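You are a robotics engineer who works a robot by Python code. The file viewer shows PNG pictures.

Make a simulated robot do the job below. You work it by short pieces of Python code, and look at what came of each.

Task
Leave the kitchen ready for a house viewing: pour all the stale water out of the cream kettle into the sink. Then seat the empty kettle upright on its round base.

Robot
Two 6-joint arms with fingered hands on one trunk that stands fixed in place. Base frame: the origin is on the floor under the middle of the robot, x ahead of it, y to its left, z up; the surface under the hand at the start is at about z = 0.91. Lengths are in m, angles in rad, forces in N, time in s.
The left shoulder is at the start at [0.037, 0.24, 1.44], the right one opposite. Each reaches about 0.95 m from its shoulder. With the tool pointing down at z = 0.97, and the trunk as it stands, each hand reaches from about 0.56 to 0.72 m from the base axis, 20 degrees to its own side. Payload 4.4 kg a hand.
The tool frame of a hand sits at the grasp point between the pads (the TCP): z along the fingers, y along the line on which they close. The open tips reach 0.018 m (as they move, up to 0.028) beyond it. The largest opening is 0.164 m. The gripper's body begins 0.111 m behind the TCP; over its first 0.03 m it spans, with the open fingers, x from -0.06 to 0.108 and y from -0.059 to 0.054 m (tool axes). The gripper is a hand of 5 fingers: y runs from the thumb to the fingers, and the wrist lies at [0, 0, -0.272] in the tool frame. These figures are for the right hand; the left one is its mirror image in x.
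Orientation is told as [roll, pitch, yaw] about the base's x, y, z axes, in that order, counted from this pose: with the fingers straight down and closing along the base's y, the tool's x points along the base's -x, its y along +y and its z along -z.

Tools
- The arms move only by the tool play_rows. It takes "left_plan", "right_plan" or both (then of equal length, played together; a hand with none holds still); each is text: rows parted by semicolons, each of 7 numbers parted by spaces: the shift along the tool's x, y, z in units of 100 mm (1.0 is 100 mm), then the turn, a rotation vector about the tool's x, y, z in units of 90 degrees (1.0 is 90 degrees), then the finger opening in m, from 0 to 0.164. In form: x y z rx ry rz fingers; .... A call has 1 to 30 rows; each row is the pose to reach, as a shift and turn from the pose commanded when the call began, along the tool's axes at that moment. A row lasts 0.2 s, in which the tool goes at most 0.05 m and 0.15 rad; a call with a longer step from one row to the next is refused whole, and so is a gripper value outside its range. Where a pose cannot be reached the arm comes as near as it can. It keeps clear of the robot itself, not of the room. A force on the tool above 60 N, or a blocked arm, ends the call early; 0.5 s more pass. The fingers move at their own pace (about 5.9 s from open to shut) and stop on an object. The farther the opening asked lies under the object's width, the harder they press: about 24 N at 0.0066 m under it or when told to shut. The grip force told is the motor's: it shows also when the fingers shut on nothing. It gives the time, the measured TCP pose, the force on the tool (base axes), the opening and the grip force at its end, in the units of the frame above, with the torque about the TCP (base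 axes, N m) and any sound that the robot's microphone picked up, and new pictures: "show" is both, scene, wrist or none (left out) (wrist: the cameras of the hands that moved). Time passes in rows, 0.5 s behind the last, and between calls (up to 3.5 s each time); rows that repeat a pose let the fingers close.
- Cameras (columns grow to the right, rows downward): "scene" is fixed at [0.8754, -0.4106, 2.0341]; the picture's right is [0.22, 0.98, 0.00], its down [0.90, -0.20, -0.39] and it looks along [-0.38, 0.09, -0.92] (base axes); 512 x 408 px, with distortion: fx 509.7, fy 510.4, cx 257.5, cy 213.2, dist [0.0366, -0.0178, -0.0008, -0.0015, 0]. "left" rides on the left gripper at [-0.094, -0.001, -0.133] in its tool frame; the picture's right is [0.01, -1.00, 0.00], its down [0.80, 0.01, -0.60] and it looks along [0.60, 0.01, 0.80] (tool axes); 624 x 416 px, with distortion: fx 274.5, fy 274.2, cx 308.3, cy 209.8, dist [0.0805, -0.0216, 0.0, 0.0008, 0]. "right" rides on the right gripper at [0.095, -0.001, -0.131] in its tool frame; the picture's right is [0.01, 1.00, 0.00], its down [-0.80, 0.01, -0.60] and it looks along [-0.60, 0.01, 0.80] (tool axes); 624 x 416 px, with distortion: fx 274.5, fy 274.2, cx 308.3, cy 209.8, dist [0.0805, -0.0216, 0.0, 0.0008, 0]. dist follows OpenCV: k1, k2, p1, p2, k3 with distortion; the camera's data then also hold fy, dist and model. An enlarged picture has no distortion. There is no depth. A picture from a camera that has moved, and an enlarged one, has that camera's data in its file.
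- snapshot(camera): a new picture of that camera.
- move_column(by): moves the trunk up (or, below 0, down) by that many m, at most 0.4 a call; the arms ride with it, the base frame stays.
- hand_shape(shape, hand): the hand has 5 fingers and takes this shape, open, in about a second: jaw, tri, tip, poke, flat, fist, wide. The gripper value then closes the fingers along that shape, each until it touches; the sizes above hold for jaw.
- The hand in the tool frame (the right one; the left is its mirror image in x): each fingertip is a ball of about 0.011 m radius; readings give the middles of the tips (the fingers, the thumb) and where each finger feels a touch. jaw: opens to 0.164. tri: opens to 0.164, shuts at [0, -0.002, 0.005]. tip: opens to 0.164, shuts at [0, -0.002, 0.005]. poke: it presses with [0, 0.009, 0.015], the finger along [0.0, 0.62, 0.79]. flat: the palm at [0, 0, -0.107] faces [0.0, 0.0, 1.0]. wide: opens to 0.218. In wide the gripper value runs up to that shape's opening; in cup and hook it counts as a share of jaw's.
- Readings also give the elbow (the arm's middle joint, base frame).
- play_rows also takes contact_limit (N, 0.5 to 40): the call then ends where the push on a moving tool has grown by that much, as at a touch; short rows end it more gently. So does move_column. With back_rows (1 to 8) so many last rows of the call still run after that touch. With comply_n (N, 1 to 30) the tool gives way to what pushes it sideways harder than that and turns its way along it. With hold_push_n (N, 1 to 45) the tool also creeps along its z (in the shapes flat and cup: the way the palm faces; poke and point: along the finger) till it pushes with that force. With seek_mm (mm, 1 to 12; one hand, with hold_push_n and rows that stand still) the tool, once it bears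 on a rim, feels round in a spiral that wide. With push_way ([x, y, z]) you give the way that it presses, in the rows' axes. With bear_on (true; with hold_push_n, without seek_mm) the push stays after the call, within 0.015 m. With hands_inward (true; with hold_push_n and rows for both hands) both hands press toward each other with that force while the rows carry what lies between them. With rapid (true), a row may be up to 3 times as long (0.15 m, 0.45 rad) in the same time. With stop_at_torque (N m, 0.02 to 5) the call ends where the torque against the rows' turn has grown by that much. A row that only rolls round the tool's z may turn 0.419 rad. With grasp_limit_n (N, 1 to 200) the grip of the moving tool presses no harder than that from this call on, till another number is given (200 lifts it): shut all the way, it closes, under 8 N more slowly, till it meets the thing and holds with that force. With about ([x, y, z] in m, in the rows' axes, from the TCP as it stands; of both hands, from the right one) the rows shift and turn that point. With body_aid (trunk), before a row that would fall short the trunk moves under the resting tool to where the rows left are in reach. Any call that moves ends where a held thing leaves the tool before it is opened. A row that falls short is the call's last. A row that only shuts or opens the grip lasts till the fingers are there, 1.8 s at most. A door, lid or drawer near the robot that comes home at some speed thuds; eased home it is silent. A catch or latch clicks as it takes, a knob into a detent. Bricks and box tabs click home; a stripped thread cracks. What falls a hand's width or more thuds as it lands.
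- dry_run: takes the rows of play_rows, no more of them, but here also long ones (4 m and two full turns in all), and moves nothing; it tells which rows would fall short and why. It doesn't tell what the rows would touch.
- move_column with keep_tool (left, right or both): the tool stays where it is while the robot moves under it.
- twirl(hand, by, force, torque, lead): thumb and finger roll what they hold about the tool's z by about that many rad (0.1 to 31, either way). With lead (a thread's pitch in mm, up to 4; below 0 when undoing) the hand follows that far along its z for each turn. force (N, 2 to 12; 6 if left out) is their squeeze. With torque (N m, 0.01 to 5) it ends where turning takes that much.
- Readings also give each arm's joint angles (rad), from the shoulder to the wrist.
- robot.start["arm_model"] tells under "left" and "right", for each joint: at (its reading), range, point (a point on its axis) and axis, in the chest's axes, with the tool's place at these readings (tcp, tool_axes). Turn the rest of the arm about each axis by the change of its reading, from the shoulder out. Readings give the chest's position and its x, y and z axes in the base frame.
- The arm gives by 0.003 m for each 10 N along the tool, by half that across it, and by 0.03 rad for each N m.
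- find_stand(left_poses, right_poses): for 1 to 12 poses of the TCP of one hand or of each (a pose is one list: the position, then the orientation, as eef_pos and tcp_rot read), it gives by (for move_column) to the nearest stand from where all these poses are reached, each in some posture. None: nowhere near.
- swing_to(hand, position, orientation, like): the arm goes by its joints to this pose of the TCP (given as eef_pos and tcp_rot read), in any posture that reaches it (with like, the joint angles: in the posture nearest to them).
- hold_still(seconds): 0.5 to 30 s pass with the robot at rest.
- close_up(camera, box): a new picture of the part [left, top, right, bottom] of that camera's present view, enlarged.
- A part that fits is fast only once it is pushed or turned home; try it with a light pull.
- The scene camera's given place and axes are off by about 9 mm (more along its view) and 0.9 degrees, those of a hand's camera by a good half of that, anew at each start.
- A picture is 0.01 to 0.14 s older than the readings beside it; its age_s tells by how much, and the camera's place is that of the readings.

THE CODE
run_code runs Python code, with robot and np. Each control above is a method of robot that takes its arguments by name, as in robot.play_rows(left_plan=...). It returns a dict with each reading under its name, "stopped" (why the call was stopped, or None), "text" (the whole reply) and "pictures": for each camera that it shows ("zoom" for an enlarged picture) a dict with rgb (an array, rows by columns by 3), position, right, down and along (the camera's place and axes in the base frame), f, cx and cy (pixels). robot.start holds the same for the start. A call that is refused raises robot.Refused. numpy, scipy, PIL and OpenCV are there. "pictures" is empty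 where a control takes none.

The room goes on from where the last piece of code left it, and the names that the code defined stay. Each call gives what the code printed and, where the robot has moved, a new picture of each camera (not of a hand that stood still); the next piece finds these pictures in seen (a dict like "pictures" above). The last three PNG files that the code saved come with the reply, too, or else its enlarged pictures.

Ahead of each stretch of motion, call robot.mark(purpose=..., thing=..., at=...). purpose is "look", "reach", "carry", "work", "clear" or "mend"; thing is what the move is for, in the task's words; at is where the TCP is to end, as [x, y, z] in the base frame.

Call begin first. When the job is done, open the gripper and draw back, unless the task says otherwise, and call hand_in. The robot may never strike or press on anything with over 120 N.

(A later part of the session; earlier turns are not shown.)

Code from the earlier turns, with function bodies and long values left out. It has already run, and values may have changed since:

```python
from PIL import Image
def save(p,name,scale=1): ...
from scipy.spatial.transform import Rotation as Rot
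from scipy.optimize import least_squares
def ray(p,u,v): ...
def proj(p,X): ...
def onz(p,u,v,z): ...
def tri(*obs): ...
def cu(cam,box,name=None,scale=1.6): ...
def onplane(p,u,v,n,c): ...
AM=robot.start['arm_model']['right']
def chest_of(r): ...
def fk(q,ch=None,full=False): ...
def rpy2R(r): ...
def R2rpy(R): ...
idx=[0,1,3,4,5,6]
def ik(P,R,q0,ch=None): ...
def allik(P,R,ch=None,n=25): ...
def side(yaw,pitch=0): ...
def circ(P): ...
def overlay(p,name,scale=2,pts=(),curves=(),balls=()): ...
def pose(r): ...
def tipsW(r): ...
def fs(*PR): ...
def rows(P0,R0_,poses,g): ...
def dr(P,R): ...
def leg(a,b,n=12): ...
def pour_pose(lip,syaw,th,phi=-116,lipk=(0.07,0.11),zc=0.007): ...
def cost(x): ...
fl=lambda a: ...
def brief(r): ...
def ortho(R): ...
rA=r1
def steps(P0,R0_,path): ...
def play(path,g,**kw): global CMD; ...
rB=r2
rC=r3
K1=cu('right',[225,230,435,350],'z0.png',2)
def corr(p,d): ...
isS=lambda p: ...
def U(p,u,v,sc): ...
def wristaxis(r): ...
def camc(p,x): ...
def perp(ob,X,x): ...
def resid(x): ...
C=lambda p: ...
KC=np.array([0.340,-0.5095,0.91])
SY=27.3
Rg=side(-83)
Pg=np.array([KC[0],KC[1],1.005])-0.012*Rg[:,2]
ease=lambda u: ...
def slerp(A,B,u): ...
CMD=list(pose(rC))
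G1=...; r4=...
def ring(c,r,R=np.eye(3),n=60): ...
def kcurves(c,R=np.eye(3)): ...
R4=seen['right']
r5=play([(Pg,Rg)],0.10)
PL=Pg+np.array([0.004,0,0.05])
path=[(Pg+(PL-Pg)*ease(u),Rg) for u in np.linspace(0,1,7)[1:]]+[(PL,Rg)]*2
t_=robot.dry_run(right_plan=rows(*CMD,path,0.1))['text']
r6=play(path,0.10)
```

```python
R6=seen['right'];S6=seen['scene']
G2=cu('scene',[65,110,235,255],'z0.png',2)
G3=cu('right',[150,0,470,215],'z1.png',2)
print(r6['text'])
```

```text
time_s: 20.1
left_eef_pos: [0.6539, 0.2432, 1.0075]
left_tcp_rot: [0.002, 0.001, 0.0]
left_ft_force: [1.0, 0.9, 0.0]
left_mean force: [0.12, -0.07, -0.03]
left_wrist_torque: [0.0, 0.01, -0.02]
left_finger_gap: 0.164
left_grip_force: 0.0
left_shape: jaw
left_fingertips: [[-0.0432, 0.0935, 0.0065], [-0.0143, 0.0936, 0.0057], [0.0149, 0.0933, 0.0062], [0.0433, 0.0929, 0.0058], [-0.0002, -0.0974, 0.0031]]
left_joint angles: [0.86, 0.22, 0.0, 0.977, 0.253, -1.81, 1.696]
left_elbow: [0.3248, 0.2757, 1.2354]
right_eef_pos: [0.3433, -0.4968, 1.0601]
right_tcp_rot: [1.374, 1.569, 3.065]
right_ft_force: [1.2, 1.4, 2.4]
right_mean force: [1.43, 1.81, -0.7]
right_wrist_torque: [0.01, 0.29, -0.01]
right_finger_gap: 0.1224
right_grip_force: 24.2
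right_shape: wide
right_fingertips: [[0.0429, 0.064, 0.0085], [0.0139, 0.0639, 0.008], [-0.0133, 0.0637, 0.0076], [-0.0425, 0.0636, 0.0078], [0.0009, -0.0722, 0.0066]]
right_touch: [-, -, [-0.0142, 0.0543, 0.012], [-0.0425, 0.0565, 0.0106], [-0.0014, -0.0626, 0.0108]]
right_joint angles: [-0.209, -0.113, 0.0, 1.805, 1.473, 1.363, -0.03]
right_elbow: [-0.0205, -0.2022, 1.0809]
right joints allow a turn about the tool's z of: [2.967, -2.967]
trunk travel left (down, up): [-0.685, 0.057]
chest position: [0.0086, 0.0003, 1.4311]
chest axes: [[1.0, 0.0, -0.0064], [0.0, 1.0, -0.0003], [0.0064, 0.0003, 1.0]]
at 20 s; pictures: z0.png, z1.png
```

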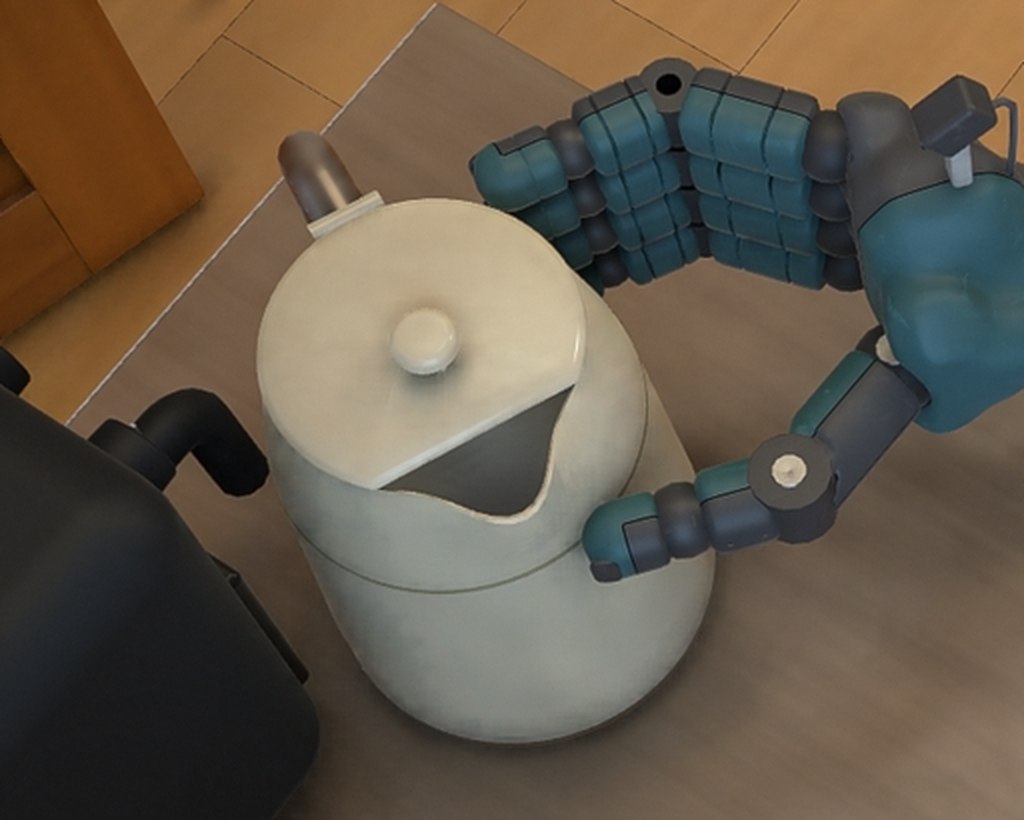

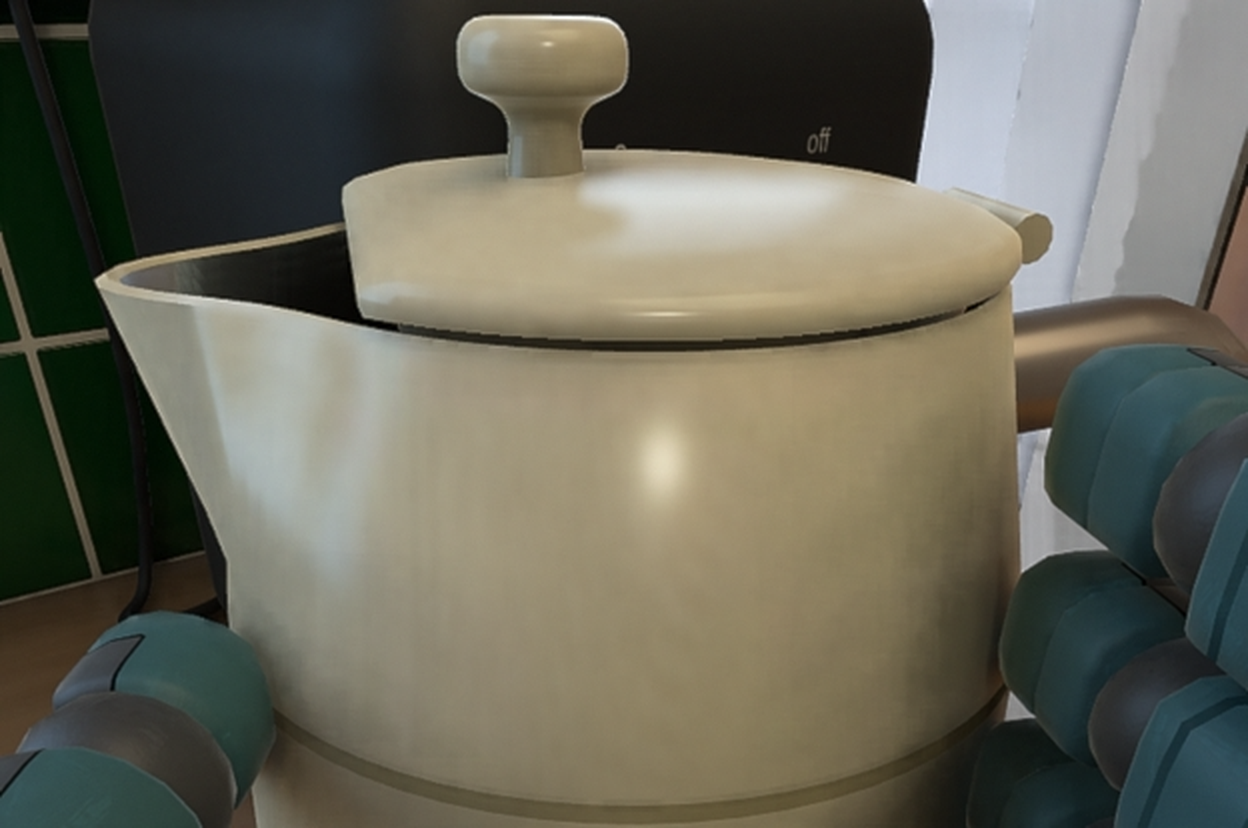

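```python
def t2(*obs): return tri(*[(C(p),u,v) for p,u,v in obs])
kn=t2(U(G2,424,342,2),U(G3,543,50,2));print('knob',kn)
sp_=t2(U(G2,517,523,2),U(G3,98,280,2));print('spout',sp_)
hL=t2(U(G2,378,199,2),U(G3,1034,238,2));print('h2',hL)
lid=circ([onz(C(G2),u/2,v/2,1.122) for u,v in [(258,350),(275,425),(330,475),(584,350),(560,262),(500,212),(430,198),(295,255)]]);print('lid',lid)
print('seam',circ([onz(C(G2),u/2,v/2,1.06) for u,v in [(305,540),(360,578),(430,592),(500,585),(560,556),(630,480),(647,410)]]))
print('bottom',circ([onz(C(G2),u/2,v/2,0.92) for u,v in [(375,685),(430,728),(510,744),(590,730),(660,685),(705,620),(716,565)]]))
hc=onz(C(G2),305/2,157/2,1.0864);print('handle',hc,np.degrees(np.arctan2(*(lid[:2]-hc[:2])[::-1])),np.linalg.norm(lid[:2]-hc[:2]))
print('spout yaw',np.degrees(np.arctan2(*(sp_[0][:2]-lid[:2])[::-1])))
a,b=onz(C(G2),375/2,489/2,1.12),onz(C(G2),584/2,378/2,1.12);print(np.degrees(np.arctan2(b[1]-a[1],b[0]-a[0]))-90)
# handle outline from the earlier hand picture, in the kettle's plane
def inK(p,u,v,c,sy):
    sdir=np.array([np.cos(np.radians(sy)),np.sin(np.radians(sy)),0]);n=np.array([-sdir[1],sdir[0],0]);X=onplane(C(p),u,v,n,n@c);return np.round([-(X-c)@sdir,X[2]],4)
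for uv in [(975,35),(1068,20),(1040,130),(985,230),(920,340),(975,90),(958,135),(893,458),(882,448)]: print(uv,inK(R4,uv[0]/2,uv[1]/2,KC,SY))
Image.fromarray(R4['rgb'][0:300,380:600]).resize((880,1200),Image.LANCZOS).save('z0.png')
```

```text
knob (array([ 0.3647, -0.5435,  1.1418]), [0.0001, 0.0001])
spout (array([ 0.4278, -0.524 ,  1.1143]), [0.0007, 0.0007])
h2 (array([ 0.2895, -0.5563,  1.1183]), [0.0007, 0.0007])
lid [ 0.3528 -0.5478  0.0586  0.0007]
seam [ 0.3524 -0.5477  0.0723  0.0002]
bottom [ 0.3542 -0.5467  0.0797  0.0003]
handle [ 0.2443 -0.5864  1.0864] 19.546600466536294 0.11521159466193823
spout yaw 17.652154268720704
19.65116166264812
(975, 35) [0.0965 1.0851]
(1068, 20) [0.1279 1.0872]
(1040, 130) [0.1356 1.0598]
(985, 230) [0.1304 1.0299]
(920, 340) [0.1207 0.9892]
(975, 90) [0.1034 1.0723]
(958, 135) [0.1032 1.0611]
(893, 458) [0.1321 0.9251]
(882, 448) [0.1229 0.9338]
at 20 s; pictures: z0.png
```

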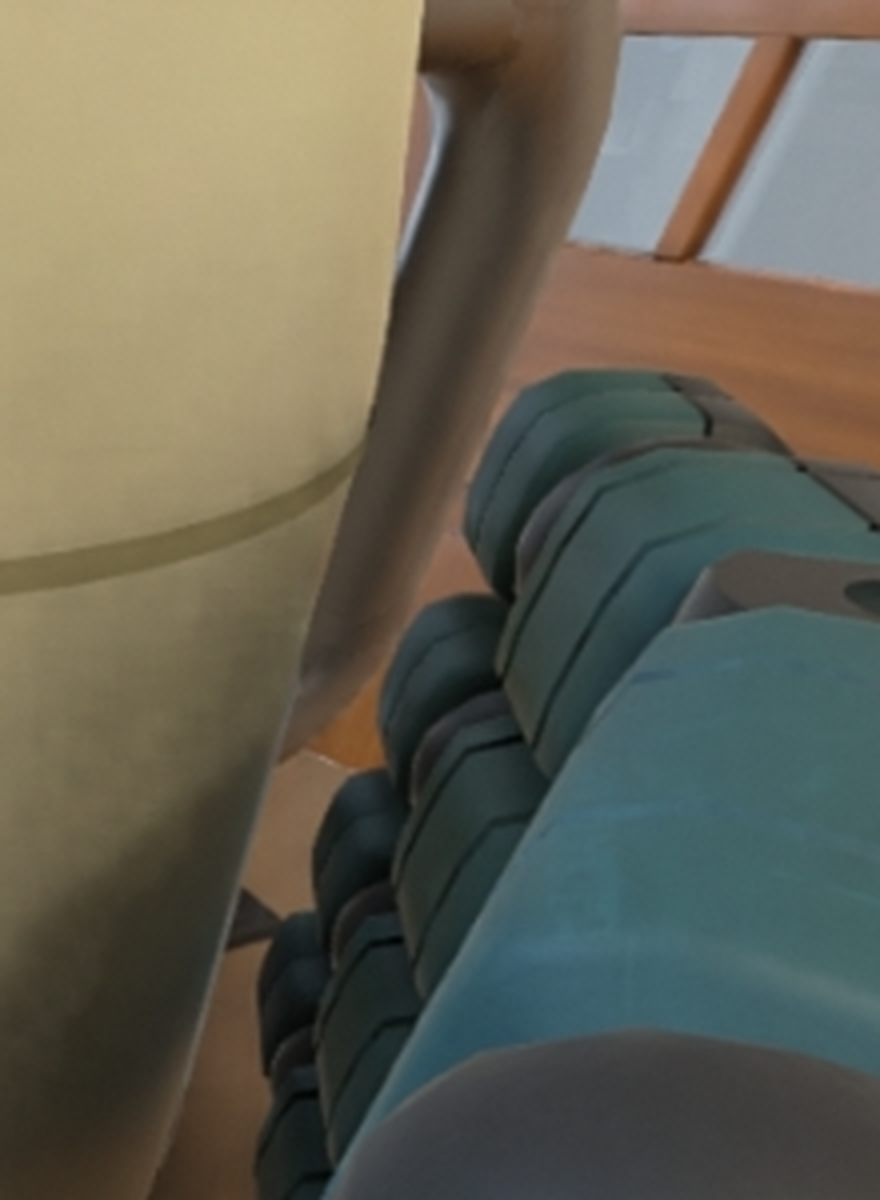

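```python
KC=np.array([0.3528,-0.5476,0.91]);SY=19.5
P0,R0_=CMD
Pv=np.array([0.300,-0.497,1.045]);Rv=side(-58)
path=[(P0,R0_)]*2+[(P0+(Pv-P0)*ease(u),slerp(R0_,Rv,ease(u))) for u in np.linspace(0,1,9)[1:]]
q=np.array(r6['right_joint angles'])
for P,R in path: q,e=ik(P,R,q);print(np.round(q[1],3),end=' ')
print(q,steps(*CMD,path));t_=robot.dry_run(right_plan=rows(*CMD,path,0.21))['text'];print(t_)
if t_.startswith('every'):
    robot.mark(purpose='mend',thing='cream kettle',at=fl(Pv))
    r7=play(path,0.21);brief(r7)
    G4=cu('right',[290,60,530,310],'z0.png',2)
    G5=cu('scene',[65,100,235,255],'z1.png',2)
```

```text
-0.106 -0.106 -0.11 -0.121 -0.131 -0.135 -0.126 -0.109 -0.092 -0.085 [-0.6118 -0.0848  0.      2.002   1.4059  0.8091  0.2088] (np.float64(0.008361856579110889), 0.08348857359504819)
right hand would fall short: row 6, 7, 8, 9, 10 (row 6: the arm would meet the robot's body; short by 0.006 m and 0.07 rad; another posture of the arm reaches the last pose; with body_aid the robot looks for a place from which the rows are in reach)
right fingertips at the last pose, as now bent (base frame): [[0.25, -0.538, 1.088], [0.25, -0.538, 1.059], [0.25, -0.538, 1.031], [0.25, -0.538, 1.002], [0.365, -0.464, 1.046]]
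at 20 s; pictures: scene
```

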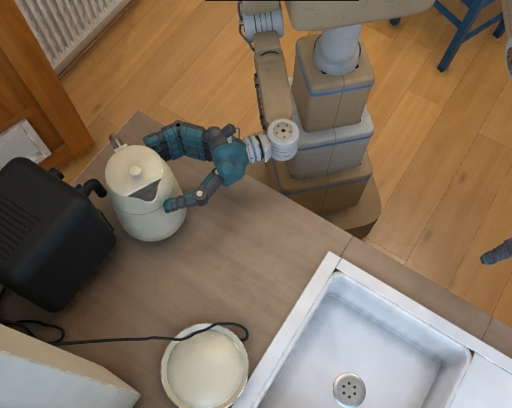

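```python
Pv=np.array([0.308,-0.512,1.04]);Rv=side(-58)
path=[(P0,R0_)]*3+[(P0+(Pv-P0)*np.array([ease(u),ease(u*1.4),ease(u)]),slerp(R0_,Rv,ease(u))) for u in np.linspace(0,1,9)[1:]]
q=np.array(r6['right_joint angles'])
for P,R in path: q,e=ik(P,R,q);print(np.round(q[1],3),end=' ')
print(q,steps(*CMD,path));t_=robot.dry_run(right_plan=rows(*CMD,path,0.21))['text'];print(t_)
if t_.startswith('every'):
    robot.mark(purpose='mend',thing='cream kettle',at=fl(Pv))
    r7=play(path,0.21);brief(r7)
    G4=cu('right',[290,60,530,310],'z0.png',2)
    G5=cu('scene',[65,100,235,255],'z1.png',2)
```

```text
-0.106 -0.106 -0.106 -0.106 -0.106 -0.1 -0.085 -0.064 -0.041 -0.023 -0.016 [-0.5779 -0.0163  0.      1.9717  1.4699  0.8469  0.1998] (np.float64(0.008085622611964872), 0.08348857359504819)
every row is in reach
right fingertips at the last pose, as now bent (base frame): [[0.258, -0.553, 1.083], [0.258, -0.553, 1.054], [0.258, -0.553, 1.026], [0.258, -0.553, 0.997], [0.373, -0.479, 1.041]]
stopped None t 25.0
  right_eef_pos [0.3084, -0.5119, 1.039]
  right_tcp_rot [-0.904, 1.565, 1.22]
  right_ft_force [0.2, 0.0, 0.2]
  right_wrist_torque [0.03, 0.01, -0.01]
  right_finger_gap 0.2068
  right_grip_force 0.1
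  right_shape wide
  right_fingertips [[0.0431, 0.1146, -0.0074], [0.0139, 0.1152, -0.0081], [-0.0135, 0.115, -0.0072], [-0.0434, 0.1153, -0.0075], [0.0002, -0.1195, -0.0139]]
  right_joint angles [-0.586, -0.019, 0.0, 1.984, 1.477, 0.848, 0.201]
  right_elbow [-0.1521, -0.2227, 1.122]
  chest position [0.0065, -0.0004, 1.4303]
at 25 s; pictures: scene, right, z0.png, z1.png
```

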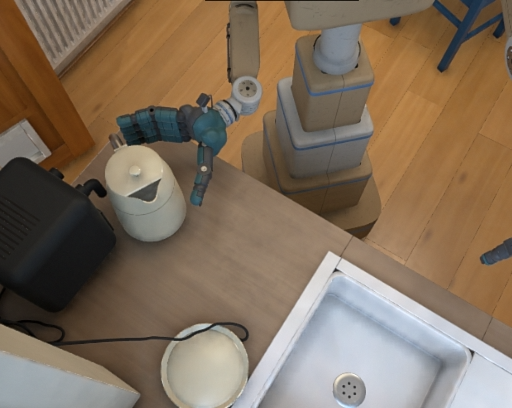

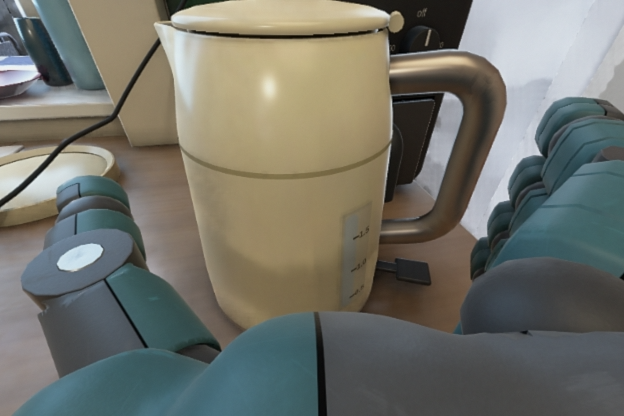

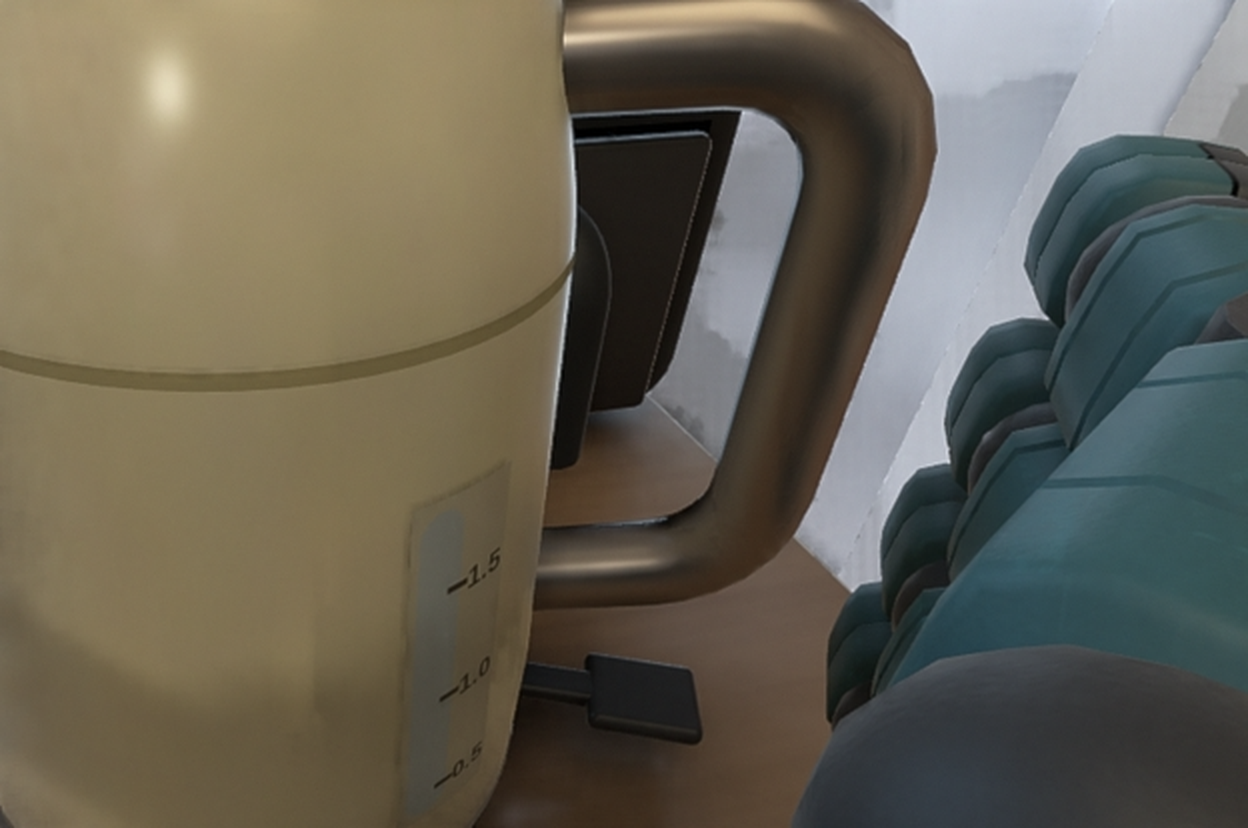

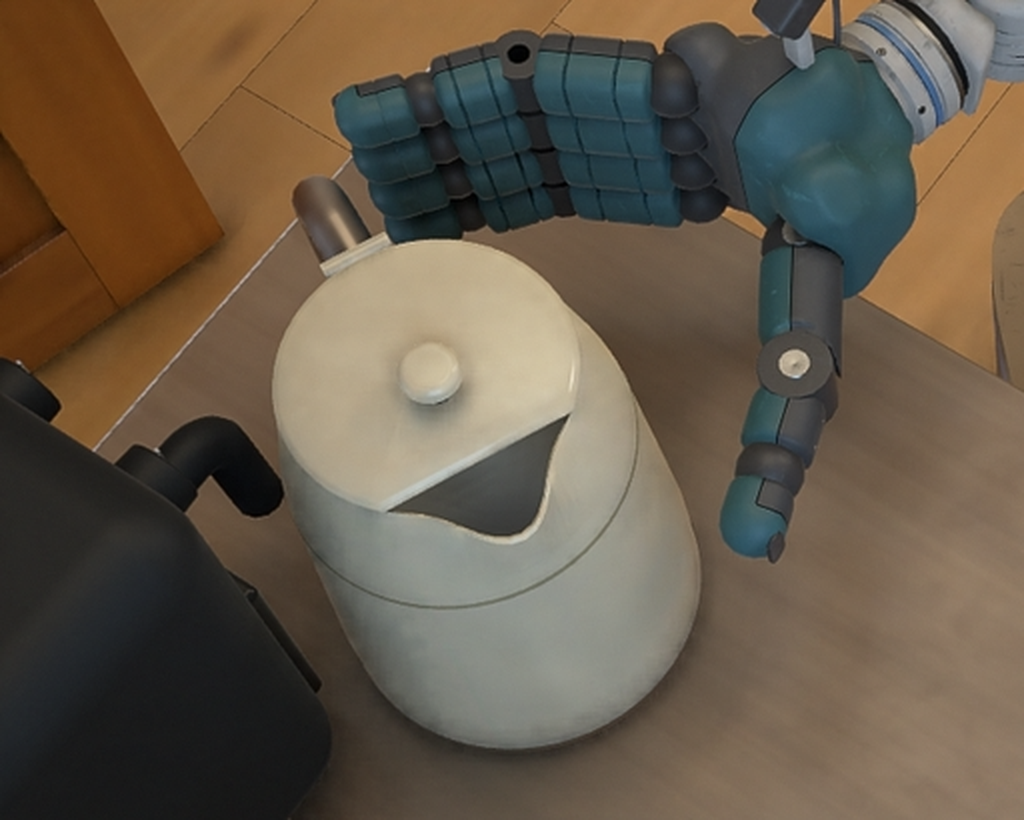

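```python
R7=seen['right']
for n,uv in dict(top_in1=(600,112),top_in2=(745,108),corner=(790,130),in1=(802,175),in2=(770,300),in3=(735,410),in4=(712,488),bot_in1=(670,516),bot_in2=(560,527),bot_out1=(560,607),bot_out2=(690,598),out0=(790,545),out1=(825,465),out2=(880,320),out3=(935,150),body1=(572,130),body2=(577,210),body3=(571,280),body4=(555,420),body5=(543,520),sw1=(700,742),sw2=(693,670),sw3=(590,657)).items(): print(n,inK(G4,uv[0]/2,uv[1]/2,KC,SY))
print('lid',circ([onz(C(G5),u/2,v/2,1.122) for u,v in [(273,385),(290,455),(340,500),(579,380),(555,295),(495,250),(430,240),(310,290)]]))
# fit tube model: distance of silhouette rays to bar axes
sdir=np.array([np.cos(np.radians(SY)),np.sin(np.radians(SY)),0])
def lined(uv,A,B):
    o,d=ray(C(G4),uv[0]/2,uv[1]/2);n=np.cross(d,B-A);return abs((A-o)@n)/np.linalg.norm(n)
KP=lambda r,z:np.array([KC[0],KC[1],z])-sdir*r
def f(x):
    r1_,r2_,zt,zb,rad=x
    return [lined(uv,KP(r1_,1.08),KP(r2_,1.0))-rad for uv in [(800,190),(770,300),(735,410),(716,475),(825,465),(880,320),(930,175)]]+[lined(uv,KP(.07,zt),KP(.1,zt))-rad for uv in [(600,112),(735,108)]]+[lined(uv,KP(.07,zb),KP(.1,zb))-rad for uv in [(560,527),(640,521),(560,607),(660,602)]]
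o=least_squares(f,[.116,.116,1.095,.98,.0105]);print(o.x,o.fun)
G6=cu('right',[320,190,400,320],'z0.png',1.6)
```

```text
top_in1 [0.071 1.084]
top_in2 [0.0953 1.086 ]
corner [0.1037 1.0827]
in1 [0.108  1.0751]
in2 [0.1095 1.0508]
in3 [0.1098 1.0255]
in4 [0.1104 1.0049]
bot_in1 [0.1034 0.9956]
bot_in2 [0.0796 0.9882]
bot_out1 [0.0839 0.9623]
bot_out2 [0.1137 0.9715]
out0 [0.1308 0.9917]
out1 [0.1311 1.0144]
out2 [0.1302 1.0486]
out3 [0.1278 1.0807]
body1 [0.0666 1.0806]
body2 [0.0701 1.0658]
body3 [0.0714 1.0514]
body4 [0.0736 1.0181]
body5 [0.0753 0.9897]
sw1 [0.1288 0.9197]
sw2 [0.1203 0.947 ]
sw3 [0.0944 0.946 ]
lid [ 0.3537 -0.5481  0.0589  0.0007]
[0.1184 0.1209 1.095  0.9786 0.0097] [ 0.     -0.0003  0.0002  0.0002  0.0002  0.0003 -0.0003  0.0009 -0.0009 -0.0021  0.0019  0.0023 -0.0024]
at 25 s; pictures: z0.png
```

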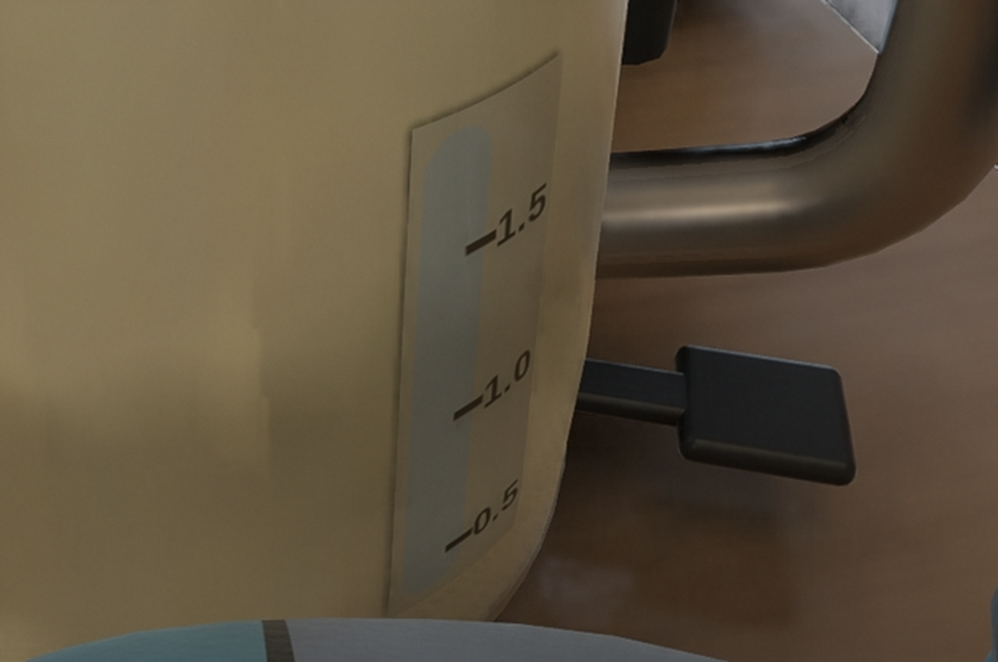

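```python
print('fryer handle knee',t2(U(G5,213,442,2),U(K1,690,240,2)),'end',t2(U(G5,258,492,2),U(G4,556,445,2)))
P,R=pose(r6)
for n,uv,h in [('mcp',(826,148),.043),('pip',(668,85),.056),('dip',(572,150),.043),('tip',(501,177),.043),('th ip',(790,468),.016),('th dip',(680,520),0),('th tip',(617,537),0)]:
    print(n,R.T@(onz(C(G2),uv[0]/2,uv[1]/2,P[2]+h)-P))
# refine arm model with the readings so far
import copy
AM0=copy.deepcopy(robot.start['arm_model']['right']);data=[robot.start,rA,rB,rC,r4,r7]
def setAM(x):
    global AM
    AM=copy.deepcopy(AM0);AM['point']=(np.array(AM0['point'])+x[:21].reshape(7,3)).tolist();AM['tcp']=(np.array(AM0['tcp'])+x[21:24]).tolist()
    ax=np.array(AM0['axis'])+x[27:48].reshape(7,3);ax[2]=0;AM['axis']=ax.tolist()
    AM['tool_axes']=(Rot.from_rotvec(x[24:27]).as_matrix()@ortho(np.array(AM0['tool_axes']).T)).T.tolist()
def f(x):
    setAM(x);r=[x[:24]/.004,x[24:]/.005]
    for d in data:
        P,R=fk(np.array(d['right_joint angles']),chest_of(d));P2,R2=pose(d);r+=[(P-P2)/.001,Rot.from_matrix(R@R2.T).as_rotvec()/.002]
    return np.concatenate(r)
o=least_squares(f,np.zeros(48));setAM(o.x);print(o.cost,o.fun[48:].reshape(-1,6).round(1))
CH=(np.array([0.0088,0,1.4315]),ortho(chest_of(rC)[1]))
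q=np.array(r7['right_joint angles']);BAR=KP(0.119,1.037)
for u in np.linspace(0,1,7):
    R=side(-58+77.5*u,-10*u);P=BAR-R@np.array([0,0.097*(1-u),0.05]);q,e=ik(P,R,q);print(P,q[idx],round(e,4),fk(q,full=True)[2][3])
qG=q
def gpose(lip,yaw,th,lean=0,rel=0):
    Rk=Rot.from_euler('ZXY',[yaw,lean,th],degrees=True).as_matrix()
    return np.array(lip)-Rk@np.array([0.079+0.106,0,0.078]),Rk@side(0,-rel)
for a in [((0.72,-0.2,1.16),10,15,0,10),((0.75,-0.18,1.1),15,45,0,10),((0.75,-0.18,1.02),25,70,0,5),((0.74,-0.17,0.98),50,90,-5,0),((0.73,-0.17,0.97),80,105,-10,0),((0.73,-0.17,0.97),100,120,-12,0),((0.73,-0.17,0.97),110,130,-12,0)]:
    P,R=gpose(*a);print(a,P,np.linalg.norm(P-.272*R[:,2]-[.02,-.24,1.433]).round(3),[x[idx].round(2) for x in allik(P,R,n=10)])
```

```text
fryer handle knee (array([ 0.3093, -0.6545,  1.0259]), [0.0027, 0.0027]) end (array([ 0.3023, -0.6525,  0.9583]), [0.0009, 0.0009])
mcp [ 0.0429  0.0376 -0.1108]
pip [ 0.0558  0.0752 -0.0616]
dip [ 0.0429  0.068  -0.0203]
tip [0.0429 0.0653 0.0079]
th ip [ 0.0161 -0.0726 -0.0609]
th dip [ 0.0001 -0.0719 -0.0168]
th tip [ 0.0001 -0.071   0.0072]
11.140282592718618 [[-1.  -0.2  0.4 -0.2 -0.8 -0.5]
 [ 0.7 -0.3  0.9  0.3 -0.8  0.3]
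 [-0.4  0.9  0.  -0.3  0.2 -0.3]
 [-0.2 -0.5  0.1 -0.1  0.1  0.3]
 [-0.3 -0.1 -0.3 -0.3  0.1  0. ]
 [ 0.1  0.5 -0.3  0.1 -0.7 -0.3]]
[ 0.2964 -0.4935  1.037 ] [-0.6346 -0.0983  1.9927  1.3647  0.8015  0.2604] 0.0 [-0.161  -0.1984  1.132 ]
[ 0.2626 -0.4949  1.0355] [-0.8141  0.0496  2.0019  1.17    0.6644  0.6292] 0.0 [-0.2225 -0.2376  1.1722]
[ 0.2328 -0.506   1.0341] [-0.9232  0.2774  1.9259  0.93    0.6934  1.0729] 0.0 [-0.2583 -0.3065  1.2171]
[ 0.2096 -0.5251  1.0326] [-0.9624  0.4994  1.7707  0.7147  0.8363  1.467 ] 0.0 [-0.2613 -0.3756  1.255 ]
[ 0.1948 -0.5497  1.0312] [-0.9272  0.6686  1.5456  0.5277  1.0391  1.7877] 0.0 [-0.2391 -0.4295  1.2721]
[ 0.1896 -0.5769  1.0298] [-0.807   0.7765  1.2489  0.3454  1.2868  2.0569] 0.0 [-0.1979 -0.4678  1.2641]
[ 0.1942 -0.6038  1.0283] [-0.5728  0.8319  0.8368  0.1441  1.6086  2.2866] 0.0 [-0.1284 -0.4945  1.234 ]
((0.72, -0.2, 1.16), 10, 15, 0, 10) [ 0.5241 -0.2345  1.1325] 0.367 [array([-0.31,  0.08,  2.18,  0.61, -0.44,  1.08]), array([-0.31,  0.09,  2.17, -2.54,  0.43, -2.04])]
((0.75, -0.18, 1.1), 15, 45, 0, 10) [ 0.5704 -0.2281  1.1757] 0.353 [array([ 0.2 ,  0.4 ,  2.24, -2.69,  1.39, -1.46]), array([ 0.19,  0.39,  2.24,  0.45, -1.4 ,  1.67])]
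((0.75, -0.18, 1.02), 25, 70, 0, 5) [ 0.6262 -0.2377  1.1672] 0.505 [array([ 0.69,  0.42,  1.69, -2.54,  1.88, -1.66]), array([ 0.68,  0.42,  1.7 ,  0.6 , -1.89,  1.48])]
((0.74, -0.17, 0.98), 50, 90, -5, 0) [ 0.6775 -0.2194  1.1643] 0.64 [array([ 1.09,  0.24,  1.02,  0.23, -2.  ,  0.87])]
((0.73, -0.17, 0.97), 80, 105, -10, 0) [ 0.6912 -0.191   1.1659] 0.651 [array([ 1.14,  0.08,  0.94, -0.12, -1.96,  0.37])]
((0.73, -0.17, 0.97), 100, 120, -12, 0) [ 0.6849 -0.1526  1.1649] 0.631 [array([ 1.05, -0.12,  1.06, -0.51, -1.9 ,  0.05])]
((0.73, -0.17, 0.97), 110, 130, -12, 0) [ 0.6723 -0.128   1.1577] 0.615 [array([ 0.94, -0.27,  1.15, -0.81, -1.81, -0.11])]
at 25 s; pictures: none, as the robot has not moved
```

```python
KC=np.array([0.3535,-0.548,0.91]);BAR=KP(0.119,1.037)
P0,R0_=CMD;b0=R0_.T@(BAR-P0);print(b0)
path=[];g=[]
for u in np.linspace(0,1,21)[1:]:
    e=ease(u);R=side(-58+77.5*e,-9*e);b=np.array([b0[0]*(1-e),b0[1]*(1-ease(u*1.2)),b0[2]+(0.055-b0[2])*ease(u*2.2)])
    path.append((BAR-R@b,R));g.append(0.21 if u<0.25 else 0.055)
q=np.array(r7['right_joint angles'])
for P,R in path:
    q,e=ik(P,R,q);th=[np.linalg.norm((P+R@np.array([0,-y,z])-KC)[:2])-0.074-0.0135 for y,z in((0.12,-.014),(.09,.005),(.06,.008))]
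    print(q[1].round(2),np.round(th,3),(R.T@(BAR-P))[1:].round(3))
print(steps(*CMD,path));t_=robot.dry_run(right_plan=rows(*CMD,path,g))['text'];print(t_)
if t_.startswith('every'):
    robot.mark(purpose='reach',thing='cream kettle (handle)',at=fl(BAR+0.013*path[-1][1][:,2]))
    r8=play(path,g);brief(r8)
```

```text
[-0.003   0.0967  0.0289]
-0.01 [ 0.035 -0.001 -0.025] [0.096 0.03 ]
-0.01 [ 0.036  0.001 -0.022] [0.093 0.032]
-0.0 [ 0.039  0.004 -0.017] [0.089 0.035]
0.02 [ 0.044  0.01  -0.009] [0.084 0.039]
0.06 [0.05  0.017 0.001] [0.077 0.044]
0.13 [0.058 0.026 0.013] [0.069 0.048]
0.22 [0.067 0.036 0.024] [0.06  0.052]
0.33 [0.076 0.046 0.035] [0.051 0.054]
0.44 [0.085 0.055 0.045] [0.042 0.055]
0.54 [0.092 0.063 0.054] [0.033 0.055]
0.63 [0.1   0.071 0.061] [0.025 0.055]
0.69 [0.107 0.078 0.067] [0.018 0.055]
0.74 [0.113 0.083 0.073] [0.011 0.055]
0.78 [0.118 0.088 0.077] [0.006 0.055]
0.81 [0.122 0.093 0.08 ] [0.002 0.055]
0.82 [0.126 0.096 0.083] [0.    0.055]
0.83 [0.13  0.099 0.085] [-0.     0.055]
0.84 [0.133 0.102 0.087] [-0.     0.055]
0.84 [0.134 0.103 0.088] [-0.     0.055]
0.84 [0.135 0.103 0.088] [0.    0.055]
(np.float64(0.016196132435177486), 0.10650933832049503)
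every row is in reach
right fingertips at the last pose, as now bent (base frame): [[0.214, -0.719, 1.069], [0.219, -0.718, 1.04], [0.223, -0.716, 1.013], [0.227, -0.714, 0.984], [0.138, -0.497, 1.026]]
stopped None t 29.9
  right_eef_pos [0.1902, -0.6056, 1.0286]
  right_tcp_rot [-3.103, 1.408, 0.372]
  right_ft_force [-0.3, -0.9, -0.4]
  right_wrist_torque [-0.01, 0.01, 0.0]
  right_finger_gap 0.0559
  right_grip_force 0.1
  right_shape wide
  right_fingertips [[0.0426, 0.0396, 0.0063], [0.0139, 0.0388, 0.0057], [-0.0142, 0.039, 0.0061], [-0.0428, 0.039, 0.0057], [-0.0003, -0.0424, 0.0035]]
  right_joint angles [-0.616, 0.834, 0.0, 0.888, 0.155, 1.583, 2.272]
  right_elbow [-0.1452, -0.4903, 1.2333]
  chest position [0.0056, -0.0031, 1.4317]
at 30 s; pictures: scene, right
```

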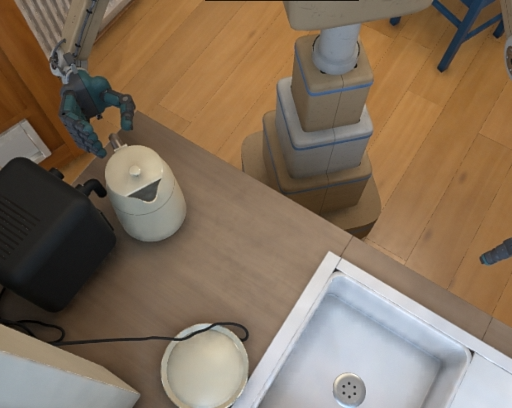

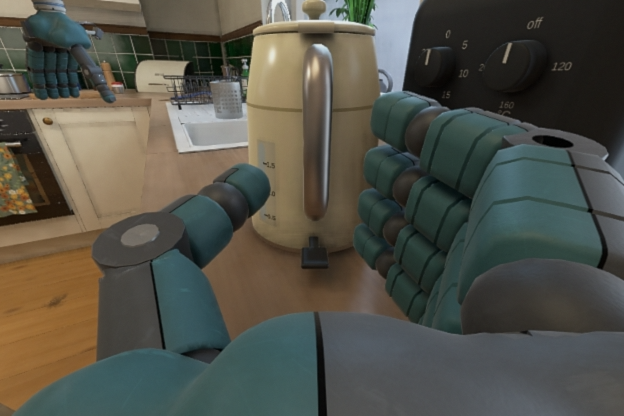

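```python
R8=seen['right'];G7=cu('right',[200,10,440,280])
hb=[(KP(r,z),.0097) for r,z in [(.07,1.095),(.10,1.095),(.118,1.08),(.119,1.037),(.12,0.997),(.10,.98),(.08,.977)]]
overlay(C(G7),'z0.png',2,curves=kcurves(KC),balls=[(t,.011) for t in tipsW(r8)]+hb)
G8=cu('scene',[55,80,185,200])
overlay(C(G8),'z1.png',2,curves=kcurves(KC)[3:],balls=[(t,.011) for t in tipsW(r8)]+hb[:5])
```

```text
at 30 s; pictures: z0.png, z1.png
```

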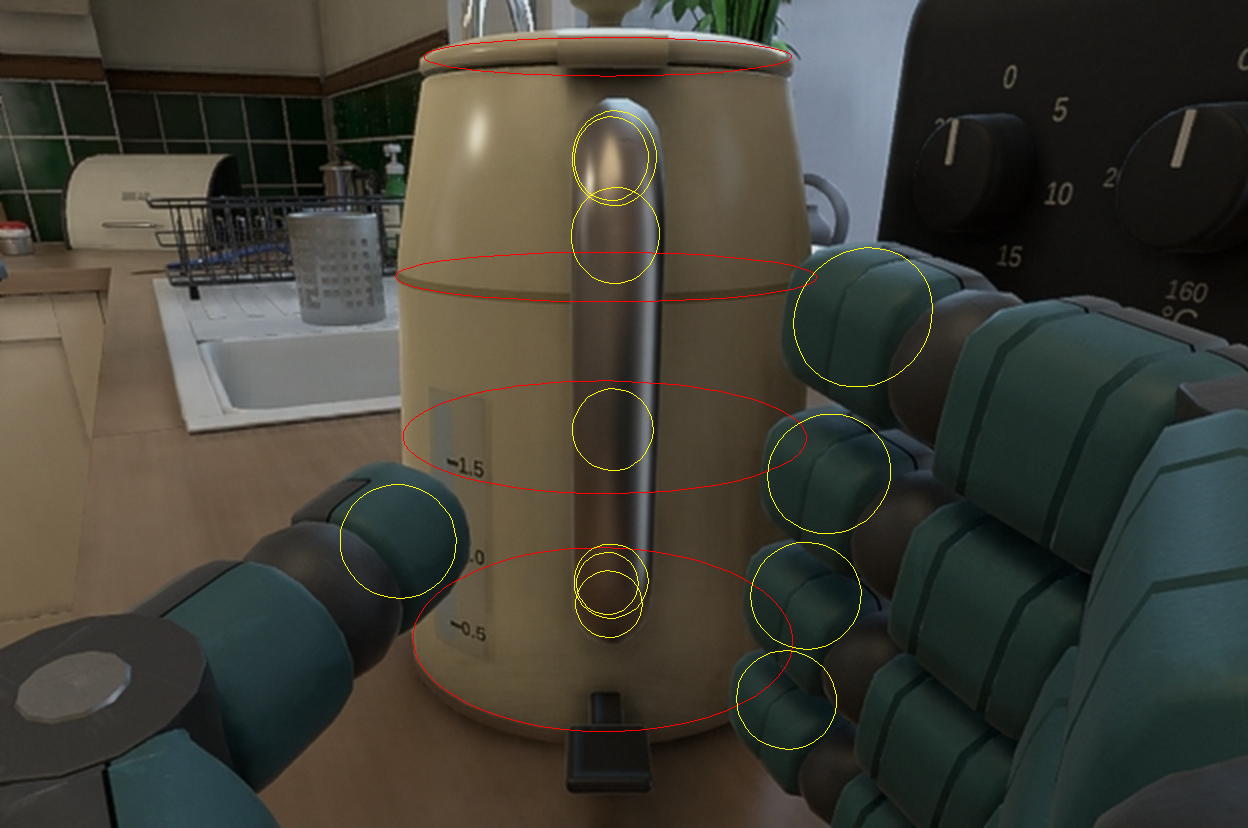

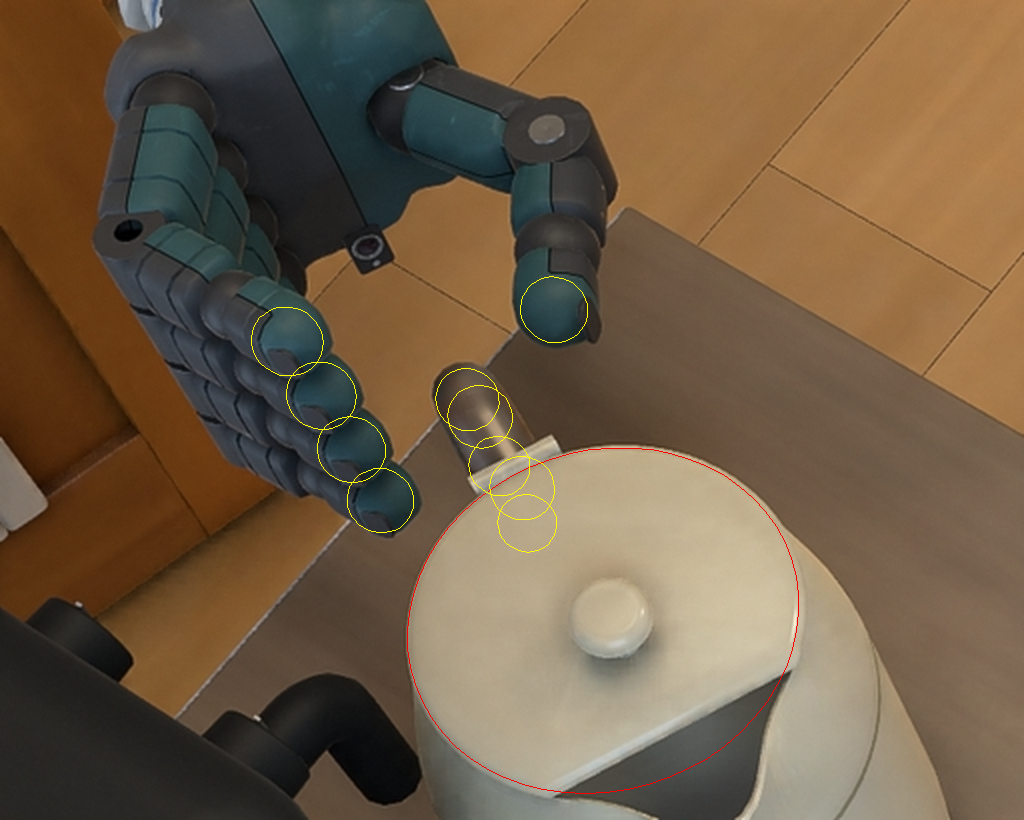

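```python
P0,R0_=CMD
Rh=side(19.5,-9);Ph=KP(0.119,1.0325)+Rh@np.array([0,0.0015,0.016])
path=[(P0+(Ph-P0)*ease(u),Rh) for u in np.linspace(0,1,8)[1:]]+[(Ph,Rh)]*4;g=[0.055]*4+[0.044]*3+[0.0]*4
t_=robot.dry_run(right_plan=rows(*CMD,path,g))['text'];print(t_)
robot.mark(purpose='reach',thing='cream kettle (handle)',at=fl(Ph))
r9=play(path,g);brief(r9)
G9=cu('right',[180,0,460,330],'z0.png',2)
G10=cu('scene',[60,85,200,215],'z1.png',2)
```

```text
every row is in reach
right fingertips at the last pose, as now bent (base frame): [[0.269, -0.621, 1.078], [0.273, -0.62, 1.05], [0.278, -0.618, 1.022], [0.282, -0.616, 0.993], [0.246, -0.543, 1.036]]
stopped None t 34.6
  right_eef_pos [0.259, -0.5832, 1.0345]
  right_tcp_rot [-3.035, 1.412, 0.434]
  right_ft_force [3.5, 0.6, 0.2]
  right_mean force [4.08, -0.48, 0.14]
  right_wrist_torque [0.26, 0.26, -0.23]
  right_finger_gap 0.0
  right_grip_force 23.9
  right_shape wide
  right_fingertips [[0.0425, 0.0076, 0.0054], [0.0146, 0.0075, 0.006], [-0.0142, 0.0077, 0.0063], [-0.0434, 0.0079, 0.0055], [-0.0002, -0.0112, 0.0014]]
  right_touch [[0.0468, 0.0048, -0.0022], None, None, [-0.0503, 0.0062, 0.0103], [0.0017, -0.0078, -0.0128]]
  right_joint angles [-0.607, 0.845, 0.0, 1.089, 0.169, 1.368, 2.257]
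  right_elbow [-0.1376, -0.4945, 1.2373]
  chest position [0.008, -0.0042, 1.4321]
at 35 s; pictures: scene, right, z0.png, z1.png
```

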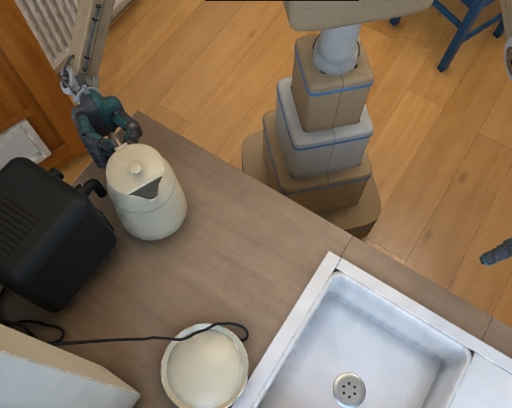

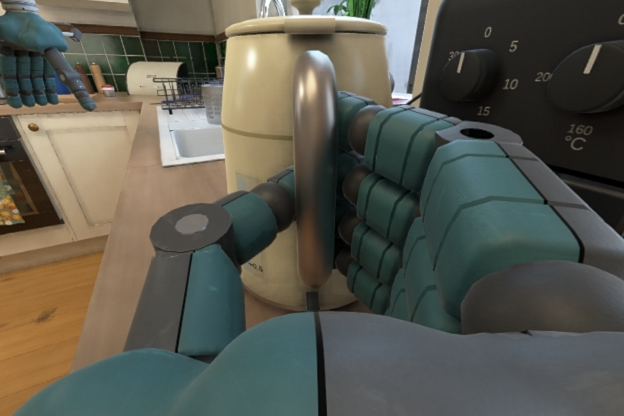

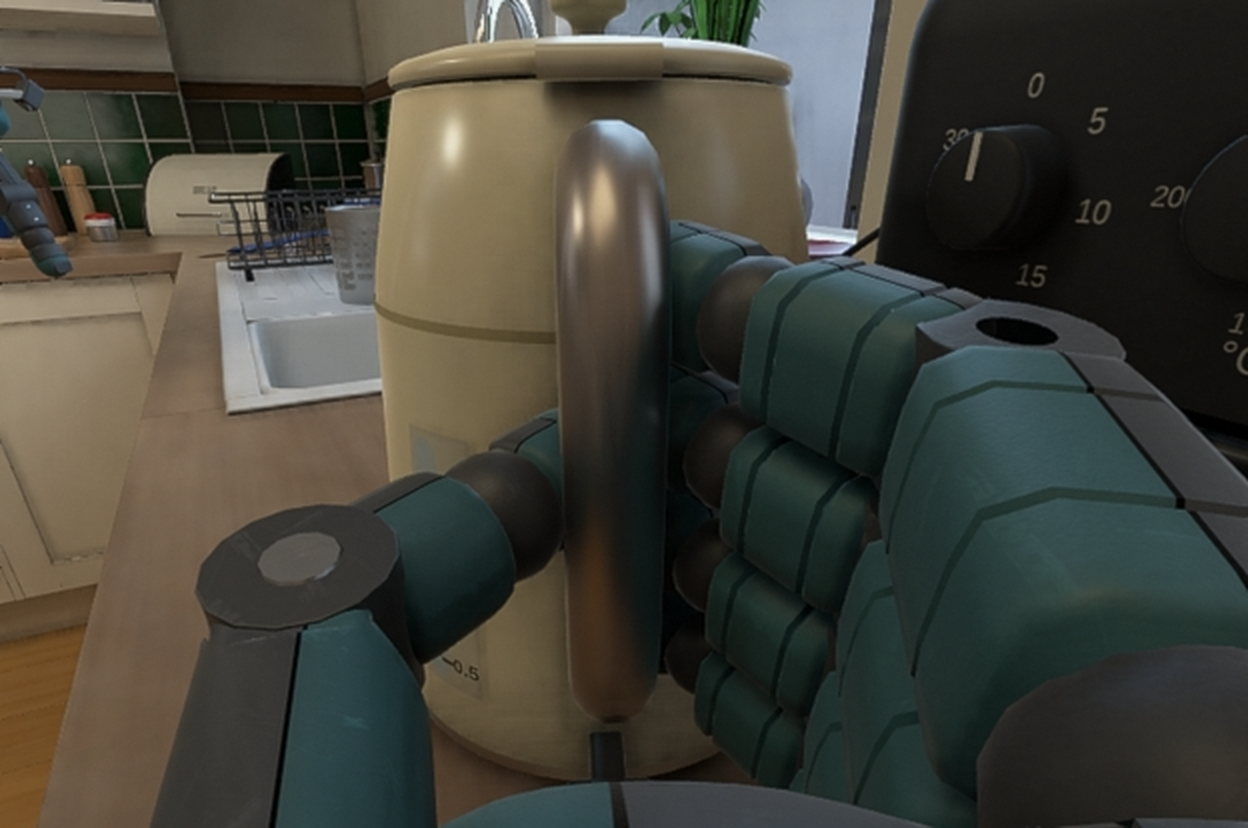

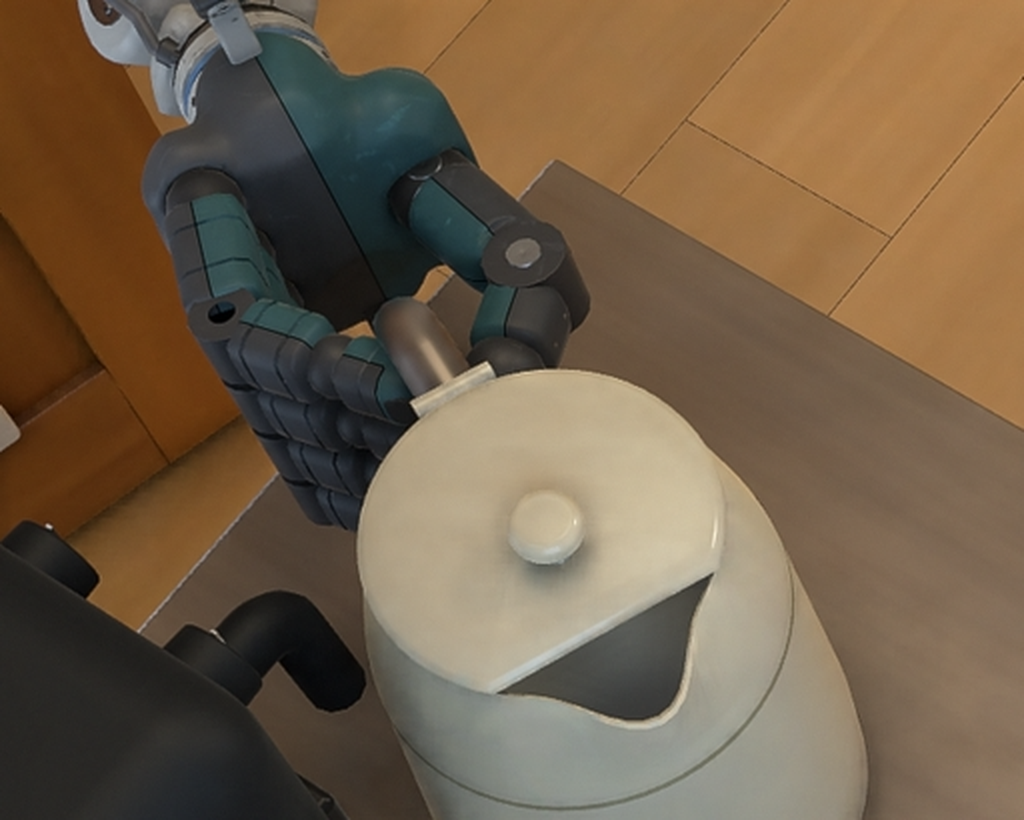

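```python
PL=Ph+np.array([0,0.003,0.04])
path=[(Ph+(PL-Ph)*ease(u),Rh) for u in np.linspace(0,1,10)[1:]]+[(PL,Rh)]*3
robot.mark(purpose='carry',thing='cream kettle',at=[0.55,-0.24,1.13])
r10=play(path,0.0);brief(r10)
G11=cu('scene',[55,70,205,250],'z1.png',2)
```

```text
stopped None t 37.1
  right_eef_pos [0.259, -0.5816, 1.0739]
  right_tcp_rot [-3.105, 1.414, 0.367]
  right_ft_force [1.8, 1.1, -9.1]
  right_mean force [1.45, 0.0, -8.94]
  right_wrist_torque [-0.05, 0.14, -0.17]
  right_finger_gap 0.0
  right_grip_force 23.7
  right_shape wide
  right_fingertips [[0.0431, 0.0067, 0.0055], [0.0137, 0.0054, 0.005], [-0.0137, 0.0061, 0.0057], [-0.0435, 0.006, 0.0057], [0.0001, -0.0088, -0.0007]]
  right_touch [None, [0.0141, -0.0005, 0.0045], None, [-0.049, 0.0068, 0.0177], [0.002, -0.0109, -0.0239]]
  right_joint angles [-0.726, 0.937, 0.0, 1.269, 0.286, 1.297, 2.203]
  right_elbow [-0.16, -0.5095, 1.2776]
  chest position [0.0055, -0.005, 1.4313]
at 37 s; pictures: scene, right, z1.png
```

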